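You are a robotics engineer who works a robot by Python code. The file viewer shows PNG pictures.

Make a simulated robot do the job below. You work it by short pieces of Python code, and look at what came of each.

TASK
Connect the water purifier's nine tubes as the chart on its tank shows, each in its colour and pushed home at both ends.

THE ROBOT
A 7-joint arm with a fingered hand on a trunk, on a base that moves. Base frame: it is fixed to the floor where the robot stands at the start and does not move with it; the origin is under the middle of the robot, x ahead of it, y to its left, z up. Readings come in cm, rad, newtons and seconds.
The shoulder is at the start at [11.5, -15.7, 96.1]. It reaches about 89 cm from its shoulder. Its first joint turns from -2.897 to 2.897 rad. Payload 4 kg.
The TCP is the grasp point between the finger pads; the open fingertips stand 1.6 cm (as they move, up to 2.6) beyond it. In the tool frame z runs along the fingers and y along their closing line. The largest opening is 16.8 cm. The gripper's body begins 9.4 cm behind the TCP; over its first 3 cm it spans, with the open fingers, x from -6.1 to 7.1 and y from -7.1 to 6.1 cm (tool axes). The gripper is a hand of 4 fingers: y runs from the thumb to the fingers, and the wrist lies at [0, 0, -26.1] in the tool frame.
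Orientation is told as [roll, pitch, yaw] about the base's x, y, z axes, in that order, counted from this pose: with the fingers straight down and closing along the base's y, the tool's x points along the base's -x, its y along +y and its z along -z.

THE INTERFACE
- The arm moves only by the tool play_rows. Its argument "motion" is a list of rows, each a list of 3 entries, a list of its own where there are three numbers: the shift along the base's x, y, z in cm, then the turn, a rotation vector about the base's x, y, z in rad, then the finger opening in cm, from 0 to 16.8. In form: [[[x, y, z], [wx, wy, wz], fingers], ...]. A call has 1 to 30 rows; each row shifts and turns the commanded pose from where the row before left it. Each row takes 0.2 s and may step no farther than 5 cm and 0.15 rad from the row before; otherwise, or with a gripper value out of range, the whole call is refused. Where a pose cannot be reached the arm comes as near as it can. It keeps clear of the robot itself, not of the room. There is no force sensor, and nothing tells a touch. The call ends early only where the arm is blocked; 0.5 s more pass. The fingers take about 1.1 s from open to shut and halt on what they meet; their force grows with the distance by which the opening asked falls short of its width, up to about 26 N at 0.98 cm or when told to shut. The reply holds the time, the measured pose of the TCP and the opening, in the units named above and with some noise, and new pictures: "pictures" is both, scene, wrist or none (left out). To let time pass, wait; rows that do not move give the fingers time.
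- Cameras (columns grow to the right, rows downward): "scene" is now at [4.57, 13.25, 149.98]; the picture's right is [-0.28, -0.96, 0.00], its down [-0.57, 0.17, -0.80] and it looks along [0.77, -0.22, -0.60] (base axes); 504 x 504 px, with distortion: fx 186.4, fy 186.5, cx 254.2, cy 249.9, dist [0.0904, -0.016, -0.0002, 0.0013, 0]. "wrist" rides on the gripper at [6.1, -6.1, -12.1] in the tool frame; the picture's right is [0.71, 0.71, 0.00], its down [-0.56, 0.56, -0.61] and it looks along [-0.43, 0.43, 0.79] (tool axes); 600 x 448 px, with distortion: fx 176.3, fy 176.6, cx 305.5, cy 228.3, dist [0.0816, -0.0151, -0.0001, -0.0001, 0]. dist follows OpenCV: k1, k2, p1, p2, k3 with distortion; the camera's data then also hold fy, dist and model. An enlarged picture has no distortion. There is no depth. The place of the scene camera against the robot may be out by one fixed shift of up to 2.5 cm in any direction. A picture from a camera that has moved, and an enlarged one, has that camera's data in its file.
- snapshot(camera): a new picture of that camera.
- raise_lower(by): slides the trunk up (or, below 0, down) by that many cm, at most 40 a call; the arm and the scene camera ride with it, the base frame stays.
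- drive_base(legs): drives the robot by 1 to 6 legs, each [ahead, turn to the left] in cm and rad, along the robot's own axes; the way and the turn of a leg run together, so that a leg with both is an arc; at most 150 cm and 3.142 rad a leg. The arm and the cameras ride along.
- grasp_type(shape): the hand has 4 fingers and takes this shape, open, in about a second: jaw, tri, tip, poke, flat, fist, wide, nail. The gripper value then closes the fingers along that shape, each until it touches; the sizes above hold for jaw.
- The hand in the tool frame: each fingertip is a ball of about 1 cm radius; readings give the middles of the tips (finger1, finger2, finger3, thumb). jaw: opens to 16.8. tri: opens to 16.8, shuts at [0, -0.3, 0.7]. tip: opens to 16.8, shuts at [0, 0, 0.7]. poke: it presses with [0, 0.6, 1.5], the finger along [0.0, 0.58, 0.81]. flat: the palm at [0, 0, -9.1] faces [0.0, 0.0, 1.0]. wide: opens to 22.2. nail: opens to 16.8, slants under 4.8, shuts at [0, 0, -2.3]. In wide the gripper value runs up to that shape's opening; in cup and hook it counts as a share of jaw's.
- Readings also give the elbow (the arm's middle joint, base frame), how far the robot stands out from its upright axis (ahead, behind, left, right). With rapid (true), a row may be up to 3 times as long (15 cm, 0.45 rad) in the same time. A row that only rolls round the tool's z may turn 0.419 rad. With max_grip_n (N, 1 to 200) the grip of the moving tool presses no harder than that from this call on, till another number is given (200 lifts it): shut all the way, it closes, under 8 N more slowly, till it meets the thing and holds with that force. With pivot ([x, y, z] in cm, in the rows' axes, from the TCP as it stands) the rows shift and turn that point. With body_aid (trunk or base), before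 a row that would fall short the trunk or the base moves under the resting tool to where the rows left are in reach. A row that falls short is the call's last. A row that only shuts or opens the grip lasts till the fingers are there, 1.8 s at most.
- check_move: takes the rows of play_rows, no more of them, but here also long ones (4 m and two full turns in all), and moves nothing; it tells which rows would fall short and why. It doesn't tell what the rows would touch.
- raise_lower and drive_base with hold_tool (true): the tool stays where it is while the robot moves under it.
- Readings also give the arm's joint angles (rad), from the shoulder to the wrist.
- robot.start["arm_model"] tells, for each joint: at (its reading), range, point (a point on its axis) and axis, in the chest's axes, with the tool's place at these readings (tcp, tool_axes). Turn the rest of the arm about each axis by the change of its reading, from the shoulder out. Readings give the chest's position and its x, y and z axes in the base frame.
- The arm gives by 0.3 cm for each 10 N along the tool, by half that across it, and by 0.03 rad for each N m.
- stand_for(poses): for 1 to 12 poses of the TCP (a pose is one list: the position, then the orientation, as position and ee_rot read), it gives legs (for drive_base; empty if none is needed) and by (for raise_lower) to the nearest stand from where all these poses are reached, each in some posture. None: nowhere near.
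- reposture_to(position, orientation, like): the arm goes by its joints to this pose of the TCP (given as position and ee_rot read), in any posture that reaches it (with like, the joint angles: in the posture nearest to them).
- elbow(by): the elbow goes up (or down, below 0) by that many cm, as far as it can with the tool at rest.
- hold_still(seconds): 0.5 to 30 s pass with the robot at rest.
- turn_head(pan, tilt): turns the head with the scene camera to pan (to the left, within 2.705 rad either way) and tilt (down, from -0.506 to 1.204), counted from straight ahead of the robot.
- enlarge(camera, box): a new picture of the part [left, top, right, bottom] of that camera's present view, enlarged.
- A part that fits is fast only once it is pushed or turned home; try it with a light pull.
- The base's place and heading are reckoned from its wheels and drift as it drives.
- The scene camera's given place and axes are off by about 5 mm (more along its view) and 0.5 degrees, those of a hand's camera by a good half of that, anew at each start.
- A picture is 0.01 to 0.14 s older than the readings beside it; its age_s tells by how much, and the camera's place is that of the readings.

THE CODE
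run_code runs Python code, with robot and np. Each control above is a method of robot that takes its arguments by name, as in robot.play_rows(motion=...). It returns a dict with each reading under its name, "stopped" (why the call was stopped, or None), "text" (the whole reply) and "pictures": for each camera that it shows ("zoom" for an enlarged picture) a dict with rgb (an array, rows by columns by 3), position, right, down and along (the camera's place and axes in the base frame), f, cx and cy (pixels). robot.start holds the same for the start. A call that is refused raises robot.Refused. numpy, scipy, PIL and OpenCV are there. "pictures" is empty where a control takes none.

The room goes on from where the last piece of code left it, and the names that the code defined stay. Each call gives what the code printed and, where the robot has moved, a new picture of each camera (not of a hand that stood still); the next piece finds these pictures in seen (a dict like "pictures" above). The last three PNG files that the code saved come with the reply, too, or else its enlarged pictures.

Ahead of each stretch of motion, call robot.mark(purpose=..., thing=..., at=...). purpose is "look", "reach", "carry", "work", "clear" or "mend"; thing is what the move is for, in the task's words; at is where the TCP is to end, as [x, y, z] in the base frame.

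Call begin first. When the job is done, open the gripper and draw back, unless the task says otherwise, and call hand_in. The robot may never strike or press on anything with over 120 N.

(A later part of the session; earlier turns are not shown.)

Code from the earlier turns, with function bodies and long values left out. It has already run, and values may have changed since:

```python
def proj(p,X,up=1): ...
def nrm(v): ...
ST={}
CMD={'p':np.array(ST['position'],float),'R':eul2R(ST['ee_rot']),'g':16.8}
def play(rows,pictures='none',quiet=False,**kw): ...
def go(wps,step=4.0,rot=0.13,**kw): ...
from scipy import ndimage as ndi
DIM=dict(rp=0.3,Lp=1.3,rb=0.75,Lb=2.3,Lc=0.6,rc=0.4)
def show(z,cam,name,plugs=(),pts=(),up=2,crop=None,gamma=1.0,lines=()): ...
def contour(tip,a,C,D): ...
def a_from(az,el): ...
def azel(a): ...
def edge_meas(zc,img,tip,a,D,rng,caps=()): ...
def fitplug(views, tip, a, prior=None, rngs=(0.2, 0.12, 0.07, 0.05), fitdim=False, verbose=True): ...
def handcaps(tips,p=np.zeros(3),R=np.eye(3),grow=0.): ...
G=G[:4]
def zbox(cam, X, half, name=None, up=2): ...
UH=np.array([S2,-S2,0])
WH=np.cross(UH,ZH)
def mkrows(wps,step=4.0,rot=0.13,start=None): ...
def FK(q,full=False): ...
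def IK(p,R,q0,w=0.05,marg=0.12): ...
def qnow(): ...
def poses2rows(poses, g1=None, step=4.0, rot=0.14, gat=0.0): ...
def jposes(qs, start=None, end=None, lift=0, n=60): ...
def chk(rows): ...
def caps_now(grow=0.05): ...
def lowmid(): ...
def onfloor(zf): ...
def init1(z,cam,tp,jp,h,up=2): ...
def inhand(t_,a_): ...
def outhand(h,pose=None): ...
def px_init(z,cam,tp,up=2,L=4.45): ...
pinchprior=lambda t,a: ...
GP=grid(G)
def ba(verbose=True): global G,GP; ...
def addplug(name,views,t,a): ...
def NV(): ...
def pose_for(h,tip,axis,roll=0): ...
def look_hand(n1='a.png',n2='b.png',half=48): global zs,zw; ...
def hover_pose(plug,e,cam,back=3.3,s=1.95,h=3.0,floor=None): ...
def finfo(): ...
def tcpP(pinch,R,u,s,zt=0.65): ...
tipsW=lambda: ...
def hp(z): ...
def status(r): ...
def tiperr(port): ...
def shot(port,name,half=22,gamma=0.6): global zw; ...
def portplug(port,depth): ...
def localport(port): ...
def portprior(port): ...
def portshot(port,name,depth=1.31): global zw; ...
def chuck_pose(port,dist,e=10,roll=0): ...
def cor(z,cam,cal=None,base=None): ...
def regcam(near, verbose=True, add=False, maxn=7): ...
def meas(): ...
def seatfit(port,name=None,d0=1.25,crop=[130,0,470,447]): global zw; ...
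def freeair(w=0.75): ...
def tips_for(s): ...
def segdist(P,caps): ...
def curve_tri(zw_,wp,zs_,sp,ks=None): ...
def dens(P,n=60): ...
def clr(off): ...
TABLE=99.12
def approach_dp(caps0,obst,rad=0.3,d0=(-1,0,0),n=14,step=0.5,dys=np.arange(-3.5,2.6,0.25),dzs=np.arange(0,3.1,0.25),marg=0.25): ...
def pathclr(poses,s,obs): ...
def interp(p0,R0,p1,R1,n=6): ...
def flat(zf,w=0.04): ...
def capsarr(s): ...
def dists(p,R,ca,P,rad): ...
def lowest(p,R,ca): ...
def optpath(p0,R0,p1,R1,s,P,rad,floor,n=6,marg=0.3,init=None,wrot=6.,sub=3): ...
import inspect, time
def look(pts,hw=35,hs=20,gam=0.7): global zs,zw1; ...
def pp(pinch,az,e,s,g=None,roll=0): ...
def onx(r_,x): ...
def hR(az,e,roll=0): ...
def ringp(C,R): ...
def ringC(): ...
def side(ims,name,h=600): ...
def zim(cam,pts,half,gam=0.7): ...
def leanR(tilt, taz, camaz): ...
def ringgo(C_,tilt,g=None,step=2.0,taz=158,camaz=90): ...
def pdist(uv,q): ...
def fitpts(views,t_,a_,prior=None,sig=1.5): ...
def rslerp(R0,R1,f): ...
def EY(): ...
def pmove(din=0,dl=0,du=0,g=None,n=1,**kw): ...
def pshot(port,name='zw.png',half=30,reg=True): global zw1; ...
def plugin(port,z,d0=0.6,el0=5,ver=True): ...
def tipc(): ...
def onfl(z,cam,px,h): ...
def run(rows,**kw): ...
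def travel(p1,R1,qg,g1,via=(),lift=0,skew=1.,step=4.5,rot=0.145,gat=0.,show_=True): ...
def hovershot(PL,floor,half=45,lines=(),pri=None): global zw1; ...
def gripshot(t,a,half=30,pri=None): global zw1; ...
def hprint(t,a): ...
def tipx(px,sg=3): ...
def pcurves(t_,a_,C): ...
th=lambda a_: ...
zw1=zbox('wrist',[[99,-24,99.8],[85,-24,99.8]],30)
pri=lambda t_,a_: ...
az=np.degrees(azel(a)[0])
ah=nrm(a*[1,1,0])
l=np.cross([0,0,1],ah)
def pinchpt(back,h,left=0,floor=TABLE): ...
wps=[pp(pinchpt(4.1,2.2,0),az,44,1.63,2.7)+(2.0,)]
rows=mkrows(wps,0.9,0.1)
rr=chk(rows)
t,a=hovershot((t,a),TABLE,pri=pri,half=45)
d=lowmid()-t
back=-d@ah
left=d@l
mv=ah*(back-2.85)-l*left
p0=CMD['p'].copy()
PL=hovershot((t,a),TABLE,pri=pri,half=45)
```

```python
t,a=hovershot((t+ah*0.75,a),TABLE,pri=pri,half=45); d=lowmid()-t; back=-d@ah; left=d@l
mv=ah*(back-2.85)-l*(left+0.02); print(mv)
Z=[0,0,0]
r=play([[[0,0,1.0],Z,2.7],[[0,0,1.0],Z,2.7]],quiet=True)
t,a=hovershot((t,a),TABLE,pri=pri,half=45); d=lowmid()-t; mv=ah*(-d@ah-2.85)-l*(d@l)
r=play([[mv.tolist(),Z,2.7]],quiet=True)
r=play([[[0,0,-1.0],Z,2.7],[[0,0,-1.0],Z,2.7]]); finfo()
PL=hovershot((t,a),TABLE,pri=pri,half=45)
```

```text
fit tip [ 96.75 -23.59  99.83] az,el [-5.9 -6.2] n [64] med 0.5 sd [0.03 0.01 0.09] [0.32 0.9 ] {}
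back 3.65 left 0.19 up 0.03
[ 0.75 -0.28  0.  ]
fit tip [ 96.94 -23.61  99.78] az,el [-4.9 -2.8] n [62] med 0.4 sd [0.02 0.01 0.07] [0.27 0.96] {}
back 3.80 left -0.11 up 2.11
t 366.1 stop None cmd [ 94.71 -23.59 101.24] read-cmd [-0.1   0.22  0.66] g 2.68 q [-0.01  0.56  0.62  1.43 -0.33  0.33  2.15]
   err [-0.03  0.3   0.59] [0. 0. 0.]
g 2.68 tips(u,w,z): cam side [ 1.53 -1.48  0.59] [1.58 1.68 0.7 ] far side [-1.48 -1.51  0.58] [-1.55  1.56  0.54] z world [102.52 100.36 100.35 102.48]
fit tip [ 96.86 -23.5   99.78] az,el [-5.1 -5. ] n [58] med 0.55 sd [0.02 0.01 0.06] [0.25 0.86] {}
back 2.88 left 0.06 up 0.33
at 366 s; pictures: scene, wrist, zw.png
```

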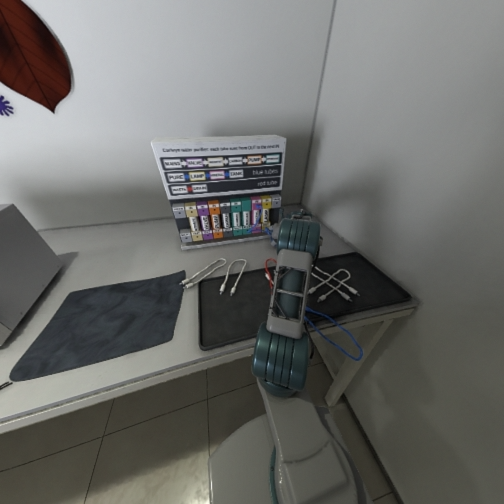

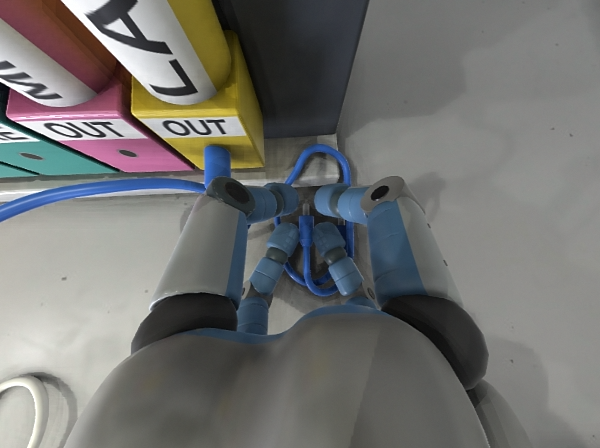

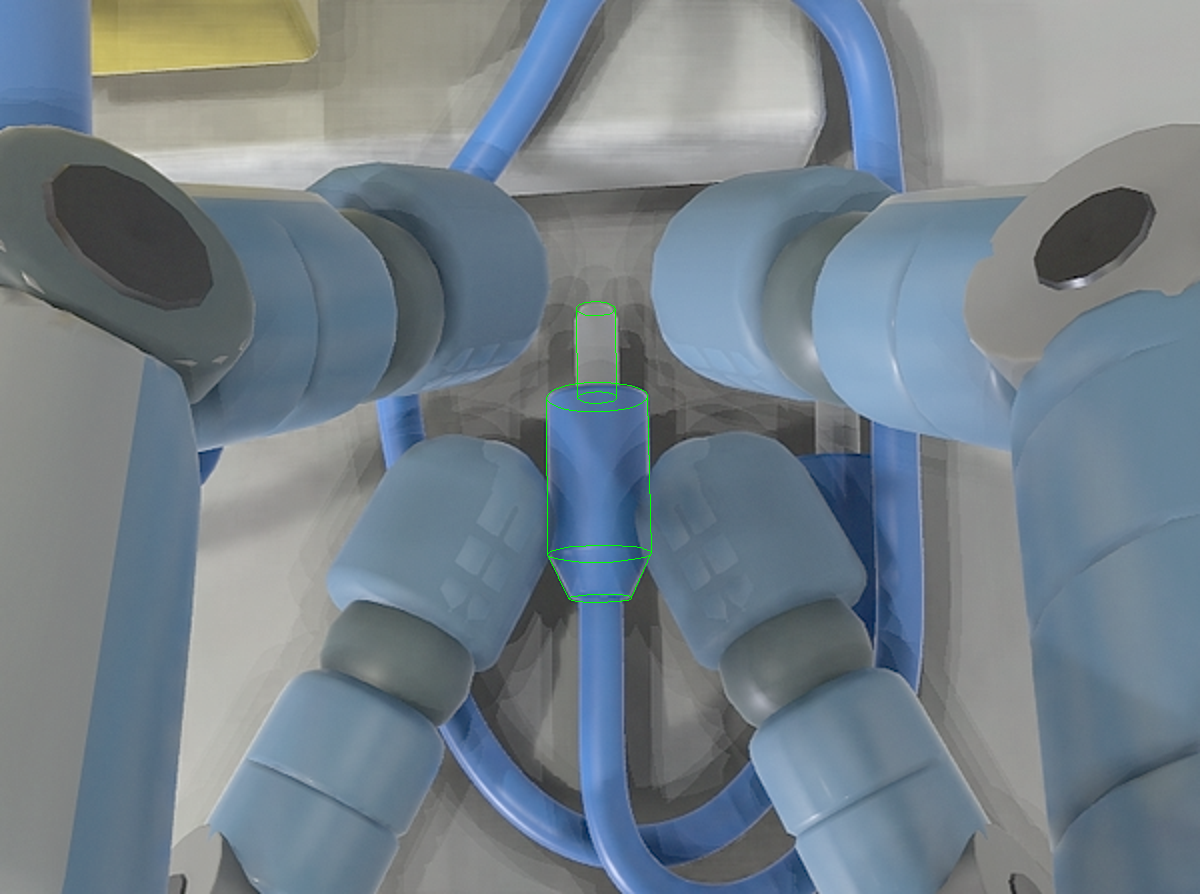

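```python
t,a=PL
r=play([[[0,0,-0.2],Z,2.25],[[0,0,-0.2],Z,1.9],[Z,Z,0.9]],max_grip_n=8); finfo()
def gshot(t,half=27):
    global zw1
    zw1=zbox('wrist',[t],half); im=show(zw1,'w','zw.png',gamma=0.5); return im
gshot(t-a*1.8);
```

```text
t 371.8 stop None cmd [ 94.71 -23.59 100.84] read-cmd [-0.11  0.14  0.77] g 2.05 q [-0.01  0.56  0.62  1.44 -0.33  0.31  2.14]
   err [-0.13  0.15  0.58] [0. 0. 0.]
g 2.05 tips(u,w,z): cam side [ 0.71 -0.71  0.21] [0.93 0.91 0.36] far side [-1.07 -1.17  0.55] [-1.21  1.28  0.51] z world [101.79 100.27 100.2  101.84]
at 372 s; pictures: scene, wrist, zw.png
```

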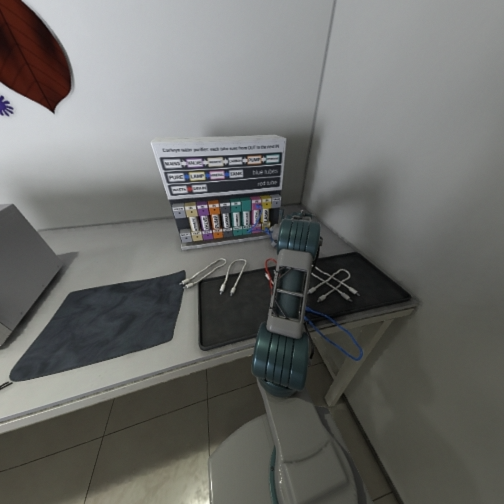

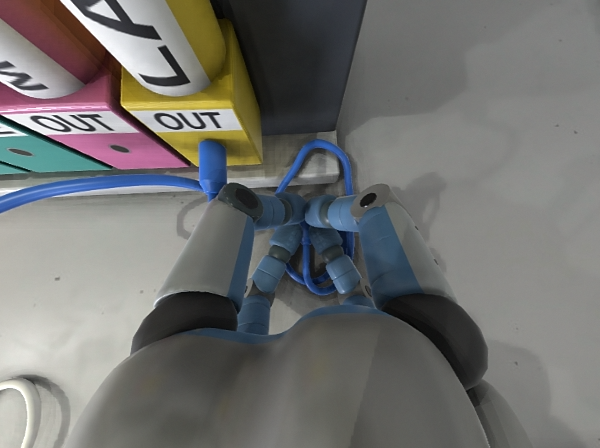

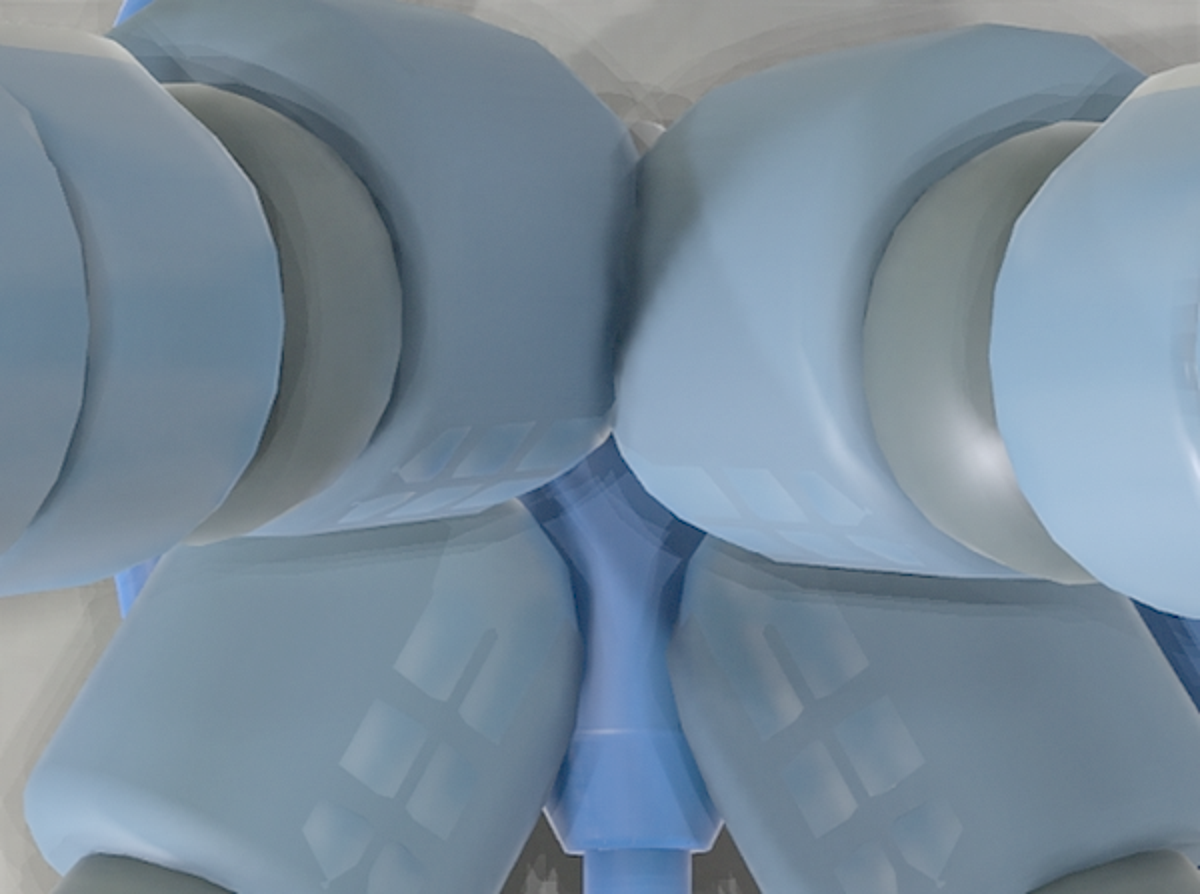

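```python
p0=CMD['p'].copy()
r=go([(p0+[0,0,0.75],None,None),(p0+[-5.5,-1.5,0.75],None,None,1.5)],quiet=True)
lm=lowmid(); print(lm); OFFS=np.array([0.0,0.2,0.3])
w=pp([lm[0]-0.15,lm[1],100.9],az,57,1.7,2.9)
r=play([[Z,Z,2.9]],quiet=True); r=go([w],1.0,0.12); finfo()
PL=hovershot((t+[-5.4,-1.5,0],a),TABLE,pri=pri,half=45)
```

```text
[ 88.74 -24.82 100.76]
t 378.2 stop None cmd [ 89.65 -25.14 102.07] read-cmd [-0.11  0.31  0.32] g 2.87 q [ 0.05  0.52  0.57  1.35 -0.32  0.68  2.16]
   err [-0.05  0.33  0.2 ] [0.   0.01 0.  ]
g 2.87 tips(u,w,z): cam side [ 1.82 -1.62  0.68] [1.78 1.71 0.7 ] far side [-1.93 -1.9   0.76] [-1.7   1.78  0.7 ] z world [102.67 100.58 100.76 102.65]
fit tip [ 91.5  -25.01 101.13] az,el [-2.1 -9.7] n [51] med 0.66 sd [0.02 0.02 0.09] [0.38 1.22] {}
back 2.90 left 0.13 up -0.97
at 378 s; pictures: scene, wrist, zw.png
```

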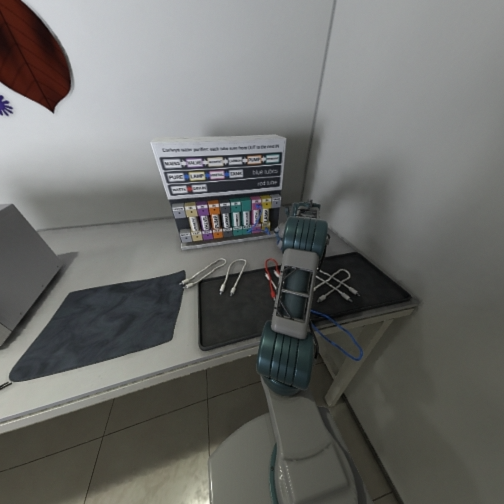

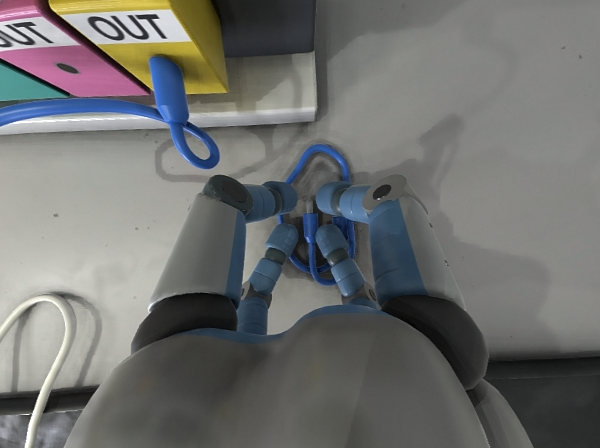

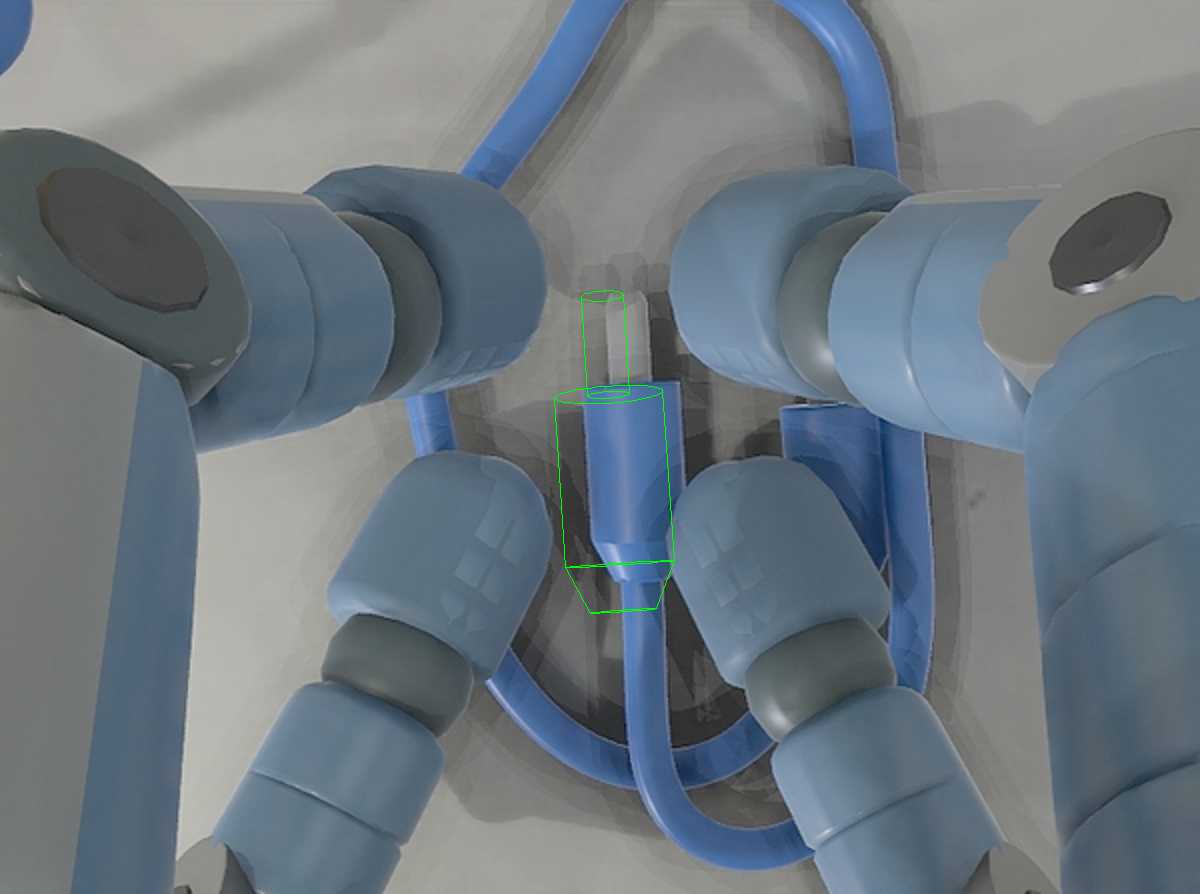

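```python
def score(z,cam,t_,a_,caps):
    zc=cor(z,cam); img=ndi.gaussian_filter(z['rgb'].astype(float),(.7,.7,0)); P,T=contour(t_,a_,zc['position'],DIM); uv=proj(zc,P)
    m=edge_meas(zc,img,t_,a_,DIM,0.05,caps); pxcm=zc['f']/((t_-zc['position'])@zc['along'])
    return sum(k[3]*np.exp(-.5*(((uv[k[0]]-k[1])@k[2])/(0.02*pxcm+0.4))**2) for k in m)
def mfit(z,cam,t,a,pri,caps,da=(-0.8,0,0.8),dl=(-0.4,0,0.4)):
    l=nrm(np.cross([0,0,1],a)); best=None
    for x in da:
        for y in dl:
            try: t_,a_=fitplug([(z,cam,caps)],t+a*x+l*y,a,prior=pri,rngs=(.3,.15,.07),verbose=False)
            except Exception: continue
            sc=score(z,cam,t_,a_,caps)
            if best is None or sc>best[0]: best=(sc,t_,a_)
    t_,a_=fitplug([(z,cam,caps)],best[1],best[2],prior=pri,rngs=(.07,.05)); print('score',round(best[0],1)); return t_,a_
def lying(zf,el0=0,sel=6):
    return lambda t_,a_:[(min(t_[2]-0.24,(t_-a_*1.31)[2]-0.7*np.sqrt(1-a_[2]**2),(t_-a_*3.5)[2]-0.7*np.sqrt(1-a_[2]**2))-zf)/0.06,(np.degrees(np.arcsin(a_[2]))-el0)/sel*3]
def rel(t,a):
    d=lowmid()-t; l=nrm(np.cross([0,0,1],a)); return np.array([-d@a,d@l,d@np.cross(a,l)])
def hovershot(PL,floor,half=45,lines=(),pri=None,**kw):
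    global zw1
    t,a=PL; zw1=zbox('wrist',[t,t-a*4.1],half)
    t,a=mfit(zw1,'w',t,a,pri or lying(floor),caps_now(0.05),**kw)
    print('back,left,up',rel(t,a)); show(zw1,'w','zw.png',[(t,a)],gamma=0.6,lines=lines); return t,a
t0=time.time(); PL=hovershot((t+[-5.4,-1.5,0],a),TABLE); print(time.time()-t0)
```

```text
fit tip [ 91.63 -25.34  99.86] az,el [-2.4  0.8] n [77] med 0.42 sd [0.01 0.01 0.06] [0.25 0.75] {}
score 62.6
back,left,up [3.16 0.45 0.84]
7.725837469100952
at 378 s; pictures: zw.png
```

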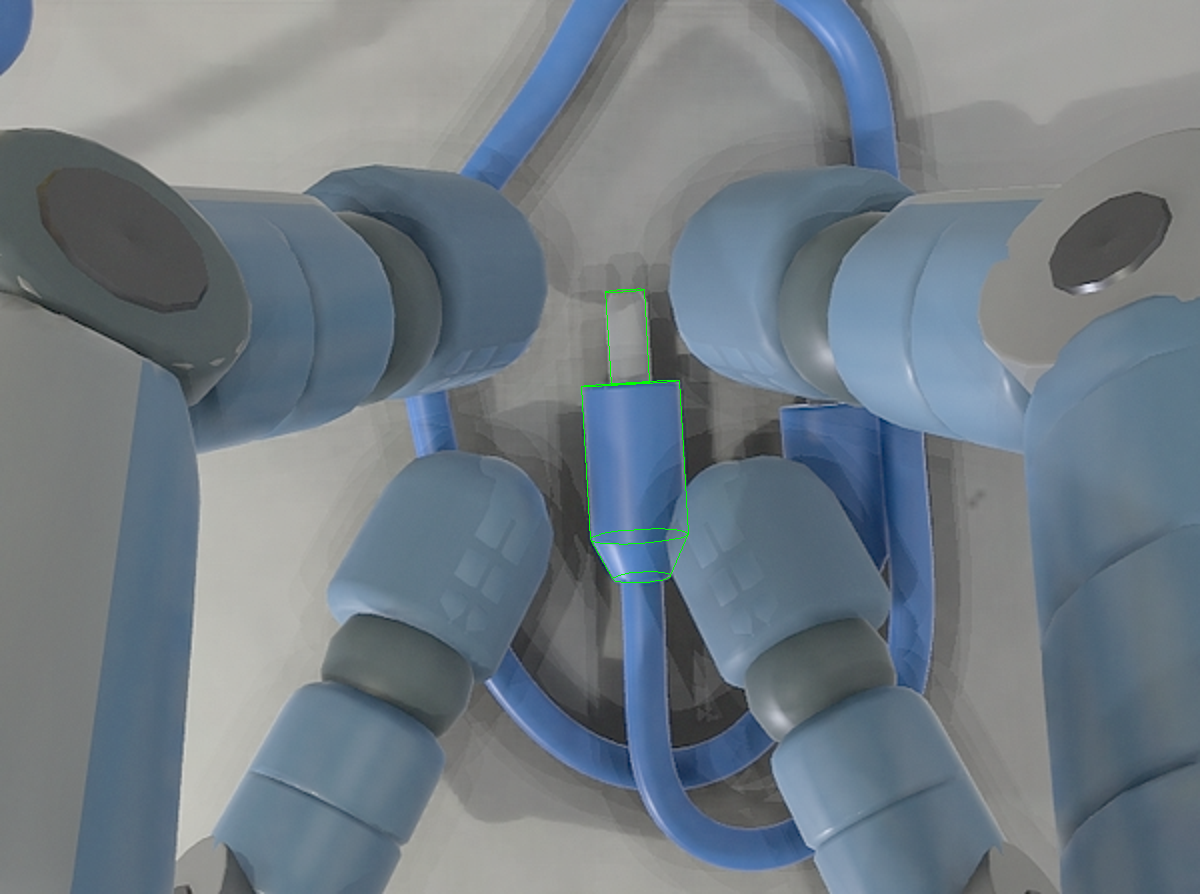

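```python
t,a=PL; ah=nrm(a*[1,1,0]); l=np.cross([0,0,1],ah)
r=play([[(ah*0.2-l*0.42).tolist(),[0,0,np.radians(2.5)],2.6]],quiet=True)
r=play([[[0,0,-0.5],Z,2.6],[[0,0,-0.45],Z,2.6]]); finfo()
PL=hovershot(PL,TABLE,da=(0,),dl=(0,))
```

```text
t 380.0 stop None cmd [ 89.84 -25.57 101.12] read-cmd [0.02 0.28 0.44] g 2.61 q [ 0.08  0.51  0.6   1.33 -0.36  0.67  2.13]
   err [0.03 0.26 0.35] [-0.  0.  0.]
g 2.61 tips(u,w,z): cam side [ 1.48 -1.52  0.57] [1.7  1.68 0.65] far side [-1.51 -1.52  0.56] [-1.55  1.65  0.55] z world [101.79 100.18 100.16 101.84]
fit tip [ 91.63 -25.36  99.81] az,el [-1.6 -0.6] n [69] med 0.47 sd [0.   0.01 0.05] [0.21 0.66] {}
score 56.2
back,left,up [2.75 0.1  0.33]
at 380 s; pictures: scene, wrist, zw.png
```

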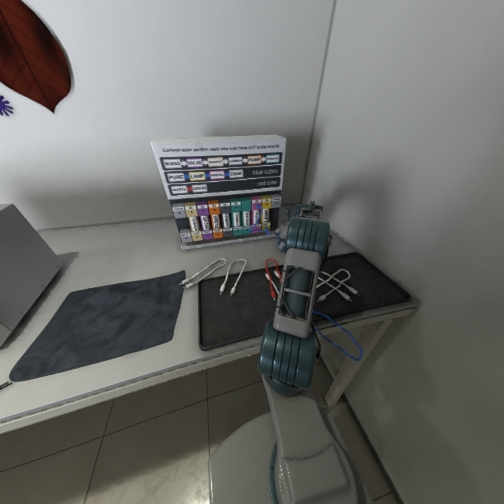

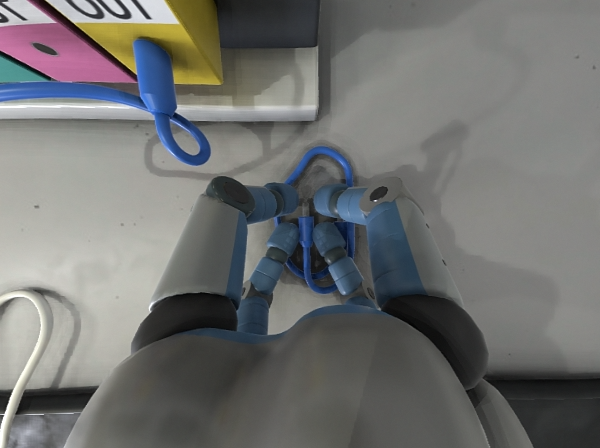

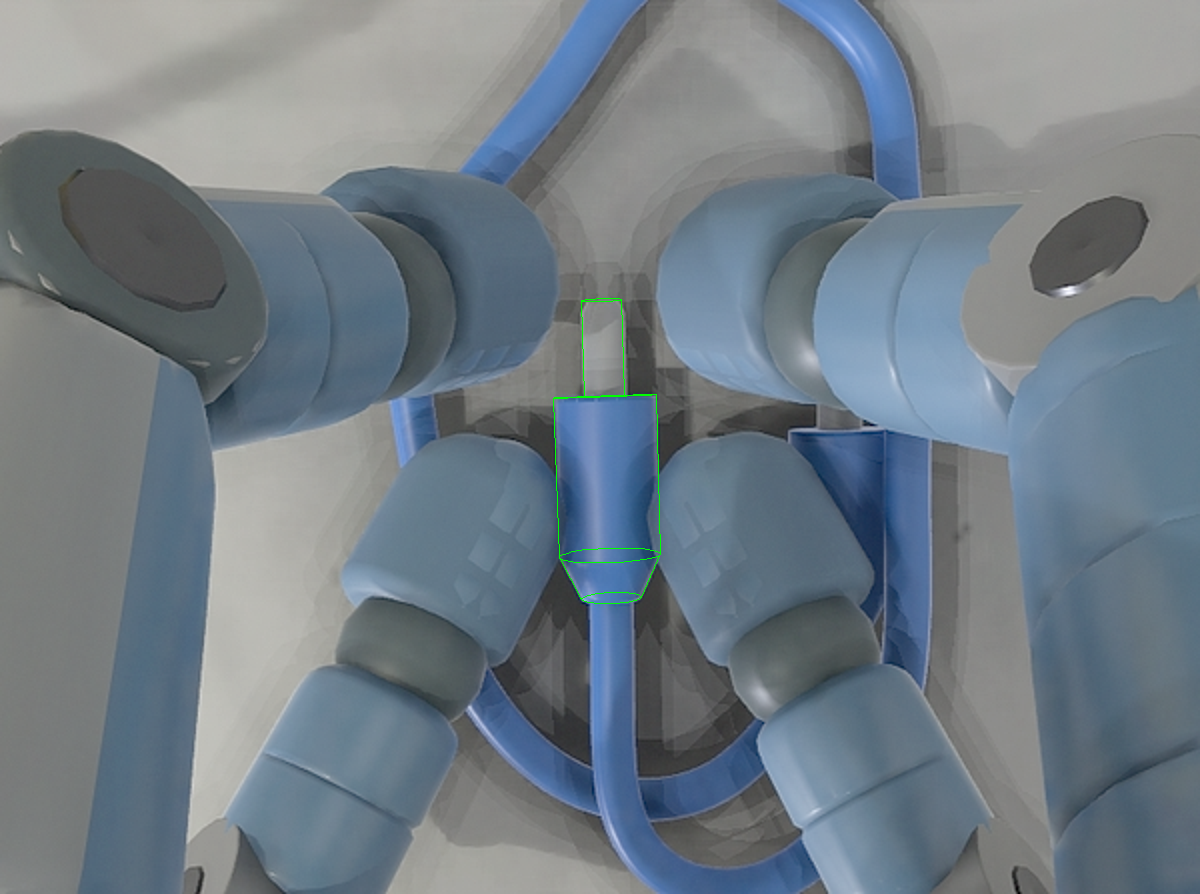

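```python
t,a=PL
r=play([[(-ah*0.2-l*0.05+[0,0,0.03]).tolist(),Z,2.6],[Z,Z,0.8]],max_grip_n=10); finfo()
im0=gshot(t-a*1.8); im0.save('c0.png')
robot.mark(purpose='carry',thing='second blue tube, first plug to TANK',at=[float(x) for x in GP['T9']-NV()*4])
r=go([(CMD['p']+[0,0,1.0],None,None,0.5),(CMD['p']+[-2.5,0,7.0],None,None,2)]); finfo()
im1=gshot(t-a*1.8+[-2.5,0,7]); side([im0.crop([400,0,800,894]),im1.crop([400,0,800,894])],'c.png',894)
zs=zbox('scene',[[98,-18,106],[82,-28,99.8]],14); show(zs,'s','zs.png',gamma=0.7)
```

```text
t 385.4 stop None cmd [ 89.63 -25.61 101.15] read-cmd [-0.    0.27  0.4 ] g 1.45 q [ 0.08  0.51  0.6   1.34 -0.36  0.67  2.12]
   err [0.09 0.28 0.16] [0.   0.   0.01]
g 1.45 tips(u,w,z): cam side [ 0.73 -0.74  0.23] [0.69 0.67 0.41] far side [-1.26 -1.22  0.62] [-1.3   1.24  0.6 ] z world [101.52 100.11 100.11 101.34]
t 387.5 stop None cmd [ 87.13 -25.61 108.15] read-cmd [-0.07  0.02  0.15] g 1.45 q [ 0.11  0.52  0.45  1.32 -0.44  0.81  2.19]
   err [0.05 0.23 0.21] [0.   0.   0.01]
g 1.45 tips(u,w,z): cam side [ 0.73 -0.74  0.23] [0.69 0.67 0.41] far side [-1.26 -1.22  0.62] [-1.3   1.24  0.6 ] z world [108.59 107.18 107.18 108.41]
at 389 s; pictures: scene, wrist, zw.png, c.png, zs.png
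```

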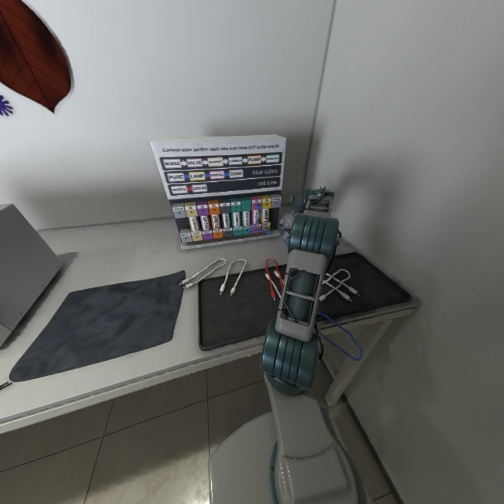

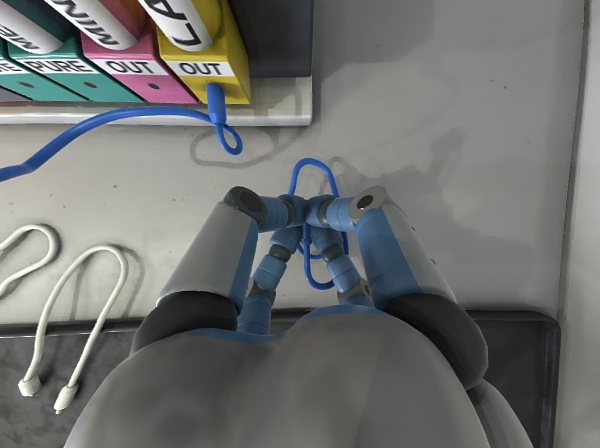

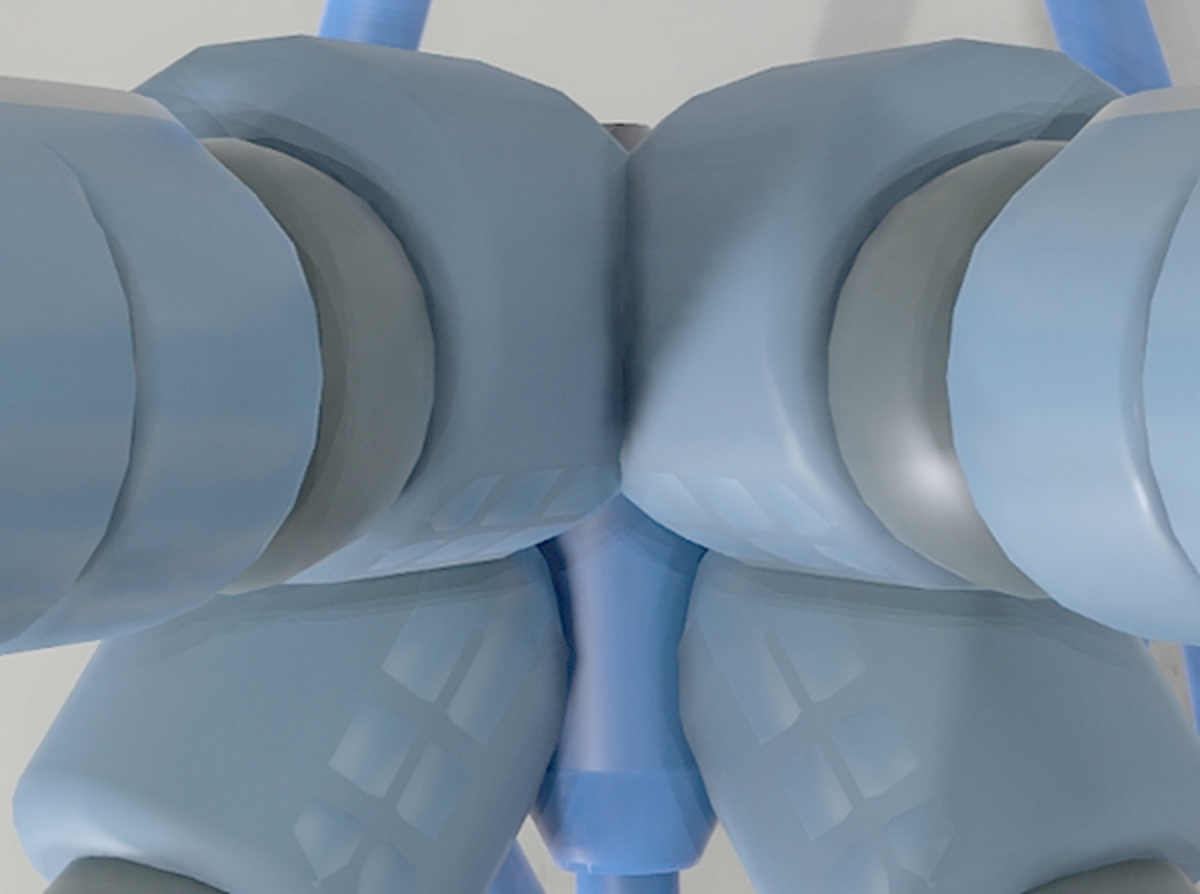

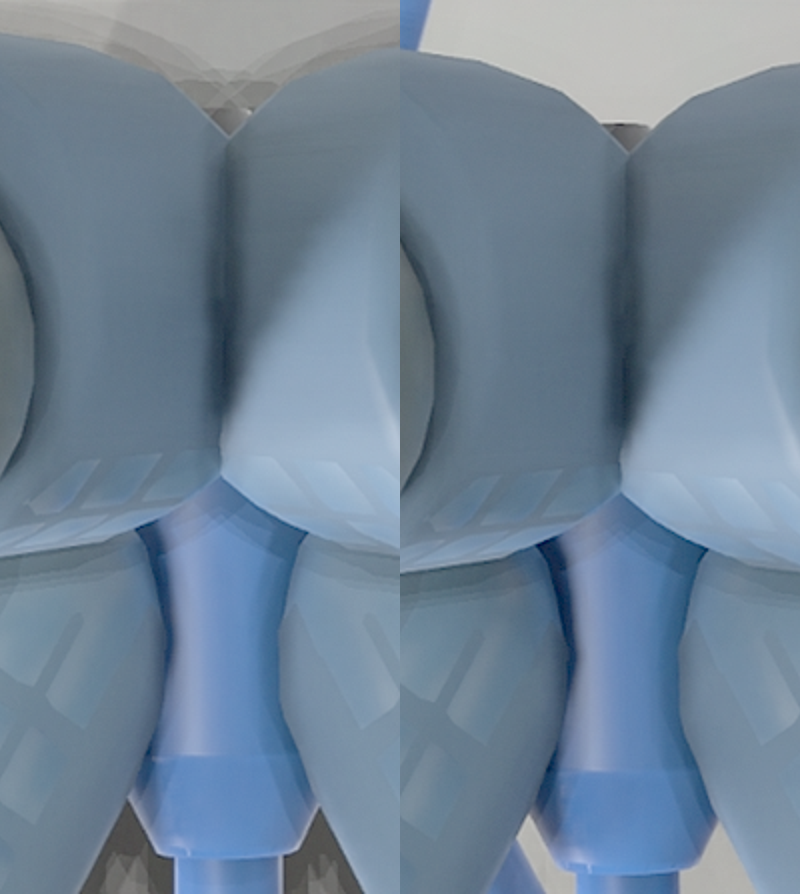

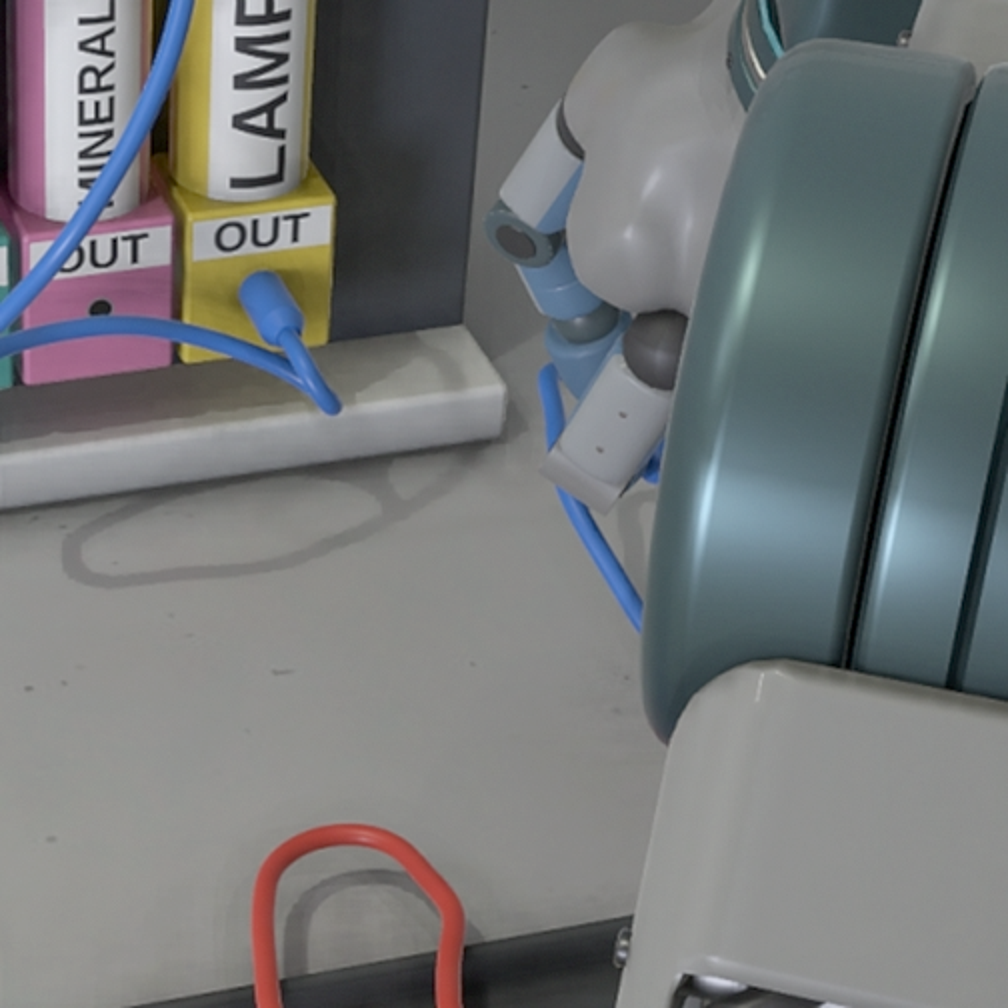

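```python
p_,R_=meas(); zc=cor(zw1,'w')
pts=[('tip',(628,124)),('rear',(625,771)),('rear',(590,770)),('end',(628,875)),('end',(590,873)),('end',(665,873)),('cone',(534,818)),('cone',(555,862)),('cone',(716,820)),('cone',(697,862))]
t0,a0=outhand((np.array(UH*0.95-WH*0.05+[0,0,2.45]),nrm(UH*np.sin(1.0)+np.array([0,0,np.cos(1.0)]))))
t,a=fitpts([(zw1,'w',pts)],t0,a0,prior=lambda t_,a_:tipx(628)(t_,a_)+[(th(a_)-57.5)/1.5]); HAND=hprint(t,a)
show(zw1,'w','zw2.png',[(t,a)],gamma=0.5)
OFFS=np.array([0.,0.17,0.3])
p3,R3=pose_for(HAND,GP['T9']-NV()*2.0,NV(),-30); print(IK(p3,R3,qnow()))
p2=p3-NV()*7+[0,-0.5,-4.5]-OFFS
rows=mkrows([(p2,R3,None)],2.0,0.09); rr=chk(rows); assert 'every row' in rr['text']
r=run(rows); finfo()
zw1=zbox('wrist',[outhand(HAND)[0]],85); show(zw1,'w','zw.png',gamma=0.6)
zs=zbox('scene',[GP['T9'],[82,-28,103]],14); show(zs,'s','zs.png',gamma=0.7)
```

```text
fit [ 89.15 -25.55 106.74] [-3.5  0.2] res [-0.2 -1.  -1.1  1.7  1.5  1.6 -1.4 -1.4  1.9  1.   0.1 -0.1] sd [0.01 0.02 0.04] [0.26 0.63]
back 2.75 left 0.07 up 0.43 tip uwz [ 0.8  -0.06  2.46] theta 57.4 lat -0.1
(array([0.03, 0.08, 0.74, 0.52, 0.81, 1.04, 1.24]), 0.79)
6 rows: every row is in reach
t 393.8 stop None cmd [ 87.66 -22.72 115.75] read-cmd [-0.05  0.09  0.28] g 1.44 q [-0.2   0.5   0.33  1.33  0.36  0.74  1.58]
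   err [0.08 0.15 0.22] [0.   0.   0.01]
g 1.44 tips(u,w,z): cam side [ 0.73 -0.74  0.23] [0.69 0.67 0.41] far side [-1.26 -1.22  0.62] [-1.17  1.2   0.6 ] z world [116.52 115.55 114.41 115.67]
at 395 s; pictures: scene, wrist, zw2.png, zw.png, zs.png
```

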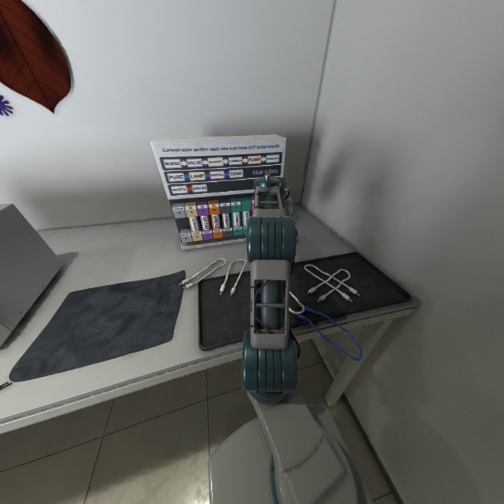

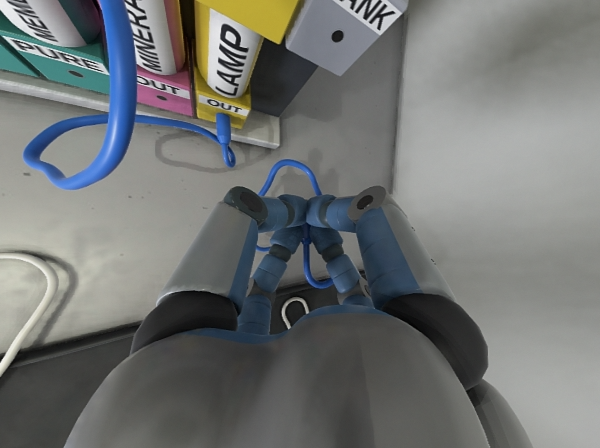

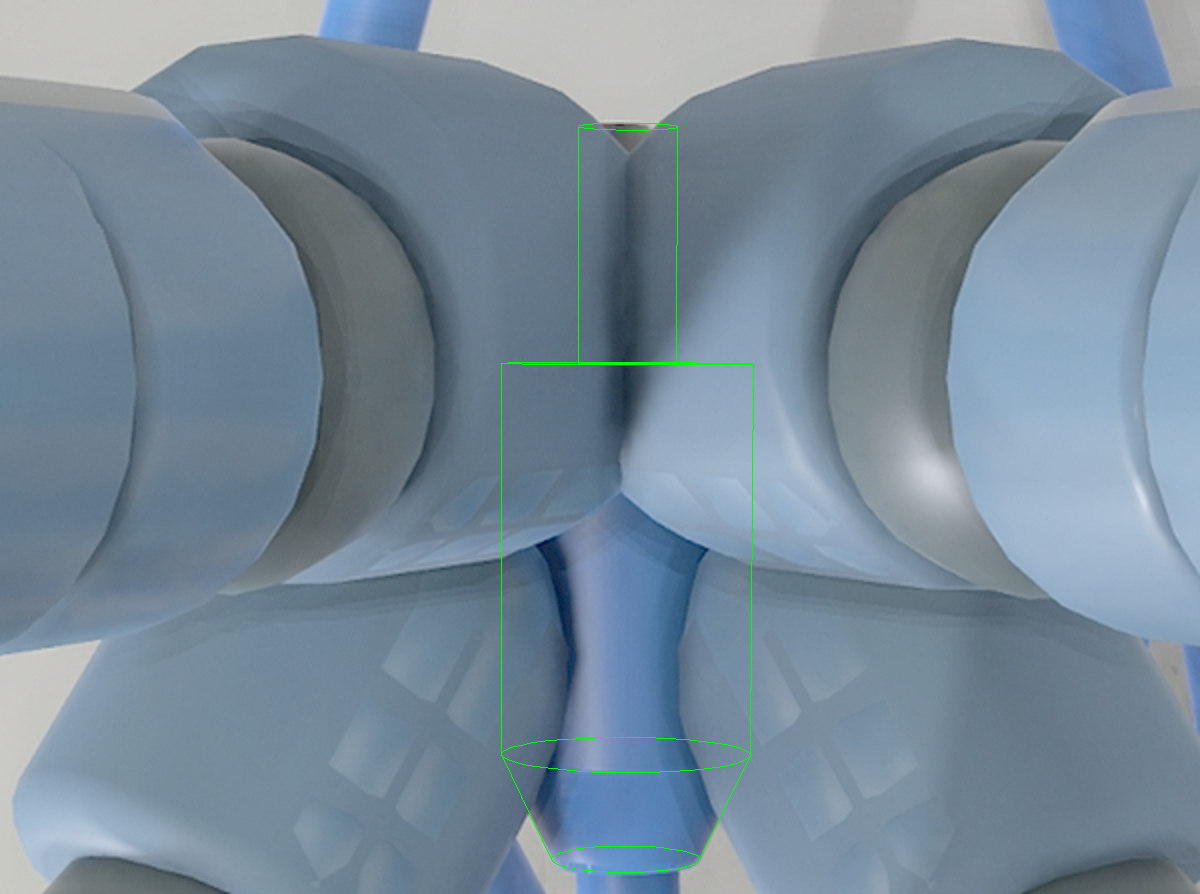

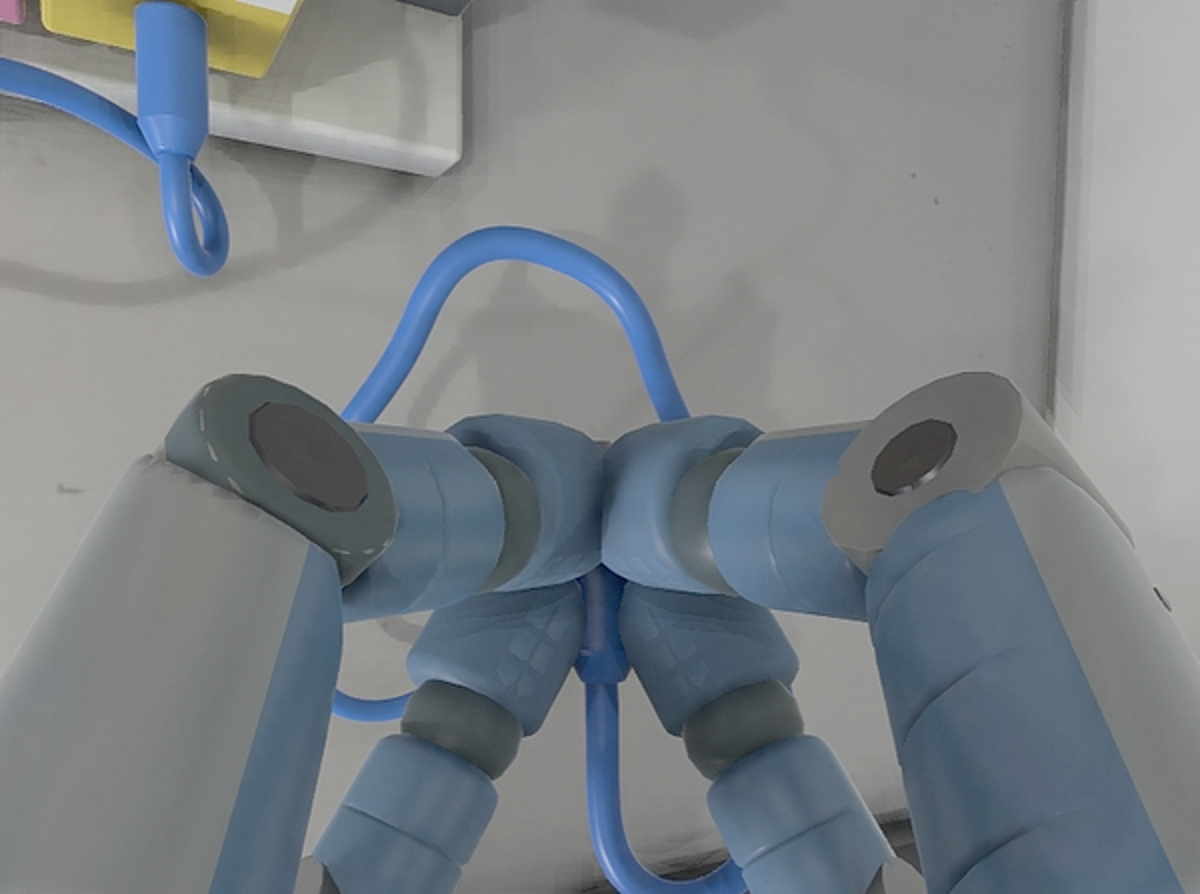

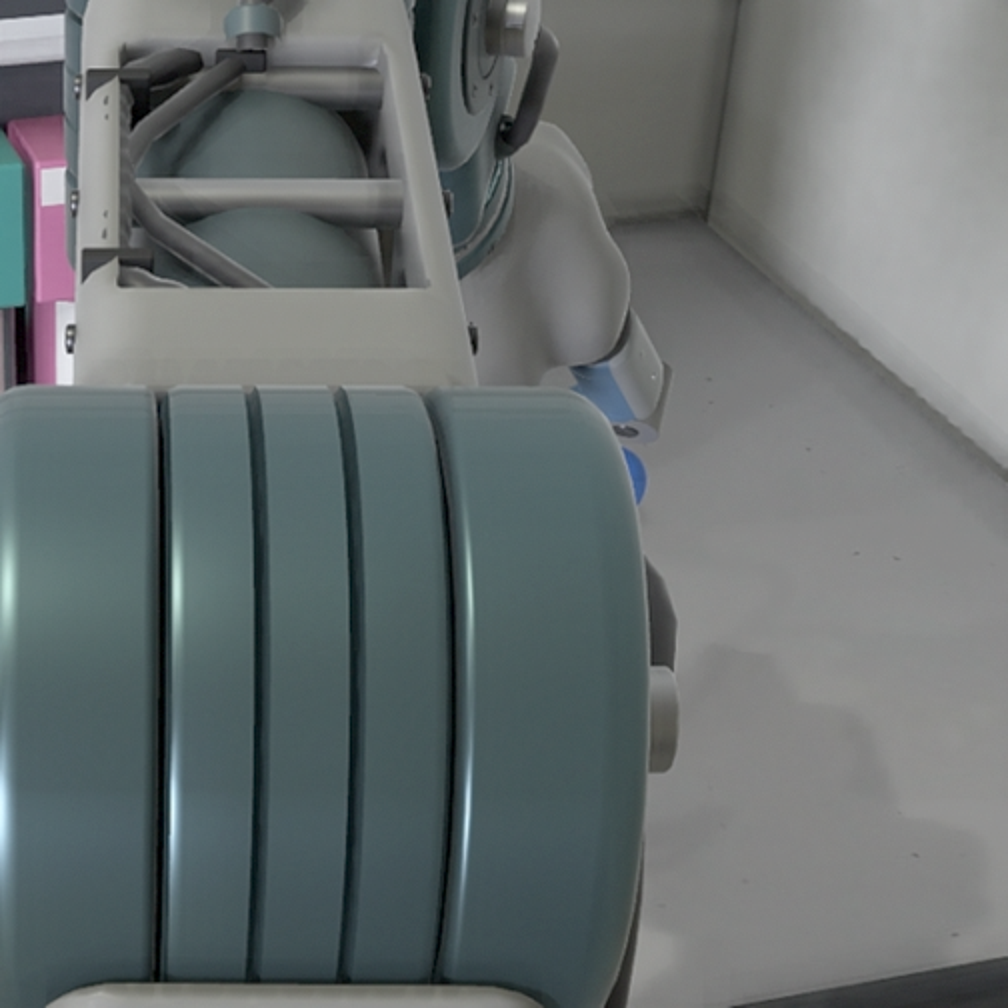

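```python
ax=a_from(G[3],np.radians(10))
for ro in (-12,-20,-28):
    p3,R3=pose_for(HAND,GP['T9']+NV()*0.45,ax,ro); q_,er=IK(p3,R3,qnow())
    ca=handcaps(ST['fingertips'],p3,R3); ks=[c[0] for c in ca[2::4]]
    print(ro,q_,er,'knuckles(in,left,up)',[np.round([(k-GP['T9'])@NV(),(k-GP['T9'])@EY(),(k-GP['T9'])[2]],1).tolist() for k in ks])
ro=-24
def atport(port,din,dl=0,du=0,axis=None,roll=0):
    p_,R_=pose_for(HAND,GP[port]+NV()*din+EY()*dl+[0,0,du],NV() if axis is None else axis,roll); return p_-OFFS,R_,None
wps=[atport('T9',-6,-0.4,-4.8,ax,ro)+(2,),atport('T9',-2.0,-0.2,-4.8,ax,ro)+(1.5,),atport('T9',-2.0,0,-4.0,ax,ro)]
rows=mkrows(wps,1.5,0.08); rr=chk(rows+mkrows([atport('T9',-2,0,0,ax,ro),atport('T9',0.6,0,0,ax,ro)],1.5,0.08,start=(wps[-1][0],wps[-1][1],0.8)))
```

```text
-12 [ 0.15  0.2   0.64  0.72 -0.08  1.02  2.08] 0.0 knuckles(in,left,up) [[-2.0, -2.3, 7.8], [-7.9, -3.2, 2.5], [-7.6, 4.6, 0.9], [-1.7, 5.5, 6.2]]
-20 [0.   0.28 0.61 0.8  0.18 0.92 1.84] 0.0 knuckles(in,left,up) [[-2.0, -1.1, 8.1], [-8.0, -2.6, 2.9], [-7.5, 4.9, 0.3], [-1.6, 6.3, 5.4]]
-28 [-0.09  0.31  0.61  0.85  0.39  0.8   1.65] 0.0 knuckles(in,left,up) [[-2.0, 0.0, 8.1], [-8.0, -2.0, 3.3], [-7.3, 5.1, -0.4], [-1.4, 7.0, 4.5]]
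12 rows: every row is in reach
at 397 s; pictures: scene, wrist
```

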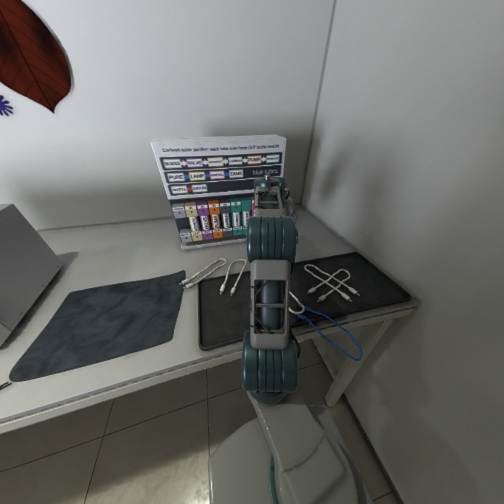

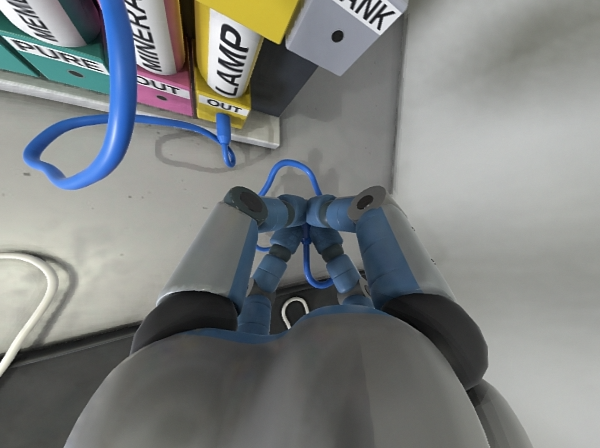

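```python
ro=-18
wps=[atport('T9',-6,-0.6,-5.0,ax,ro)+(2,),atport('T9',-2.0,-0.4,-5.0,ax,ro)+(1.0,)]
rows=mkrows(wps,1.5,0.08); r=run(rows); finfo()
regcam('T9')
zw1=zbox('wrist',[outhand(HAND)[0],GP['T9']],50); show(zw1,'w','zw.png',gamma=0.6,pts=[GP['T9']])
```

```text
t 401.1 stop None cmd [ 94.39 -23.17 115.03] read-cmd [-0.01  0.23  0.29] g 1.17 q [-0.1   0.5   0.48  1.16  0.    0.7   1.92]
   err [0.02 0.27 0.22] [ 0. -0.  0.]
g 1.17 tips(u,w,z): cam side [ 0.71 -0.73  0.35] [0.69 0.67 0.41] far side [-0.75 -0.74  0.38] [-0.79  0.85  0.36] z world [115.69 114.71 114.22 115.2 ]
reg ['T9', 'T8'] [-0.02 -0.09  0.09] sd [0.03 0.02 0.04] rms 0.52
at 401 s; pictures: scene, wrist, zw.png
```

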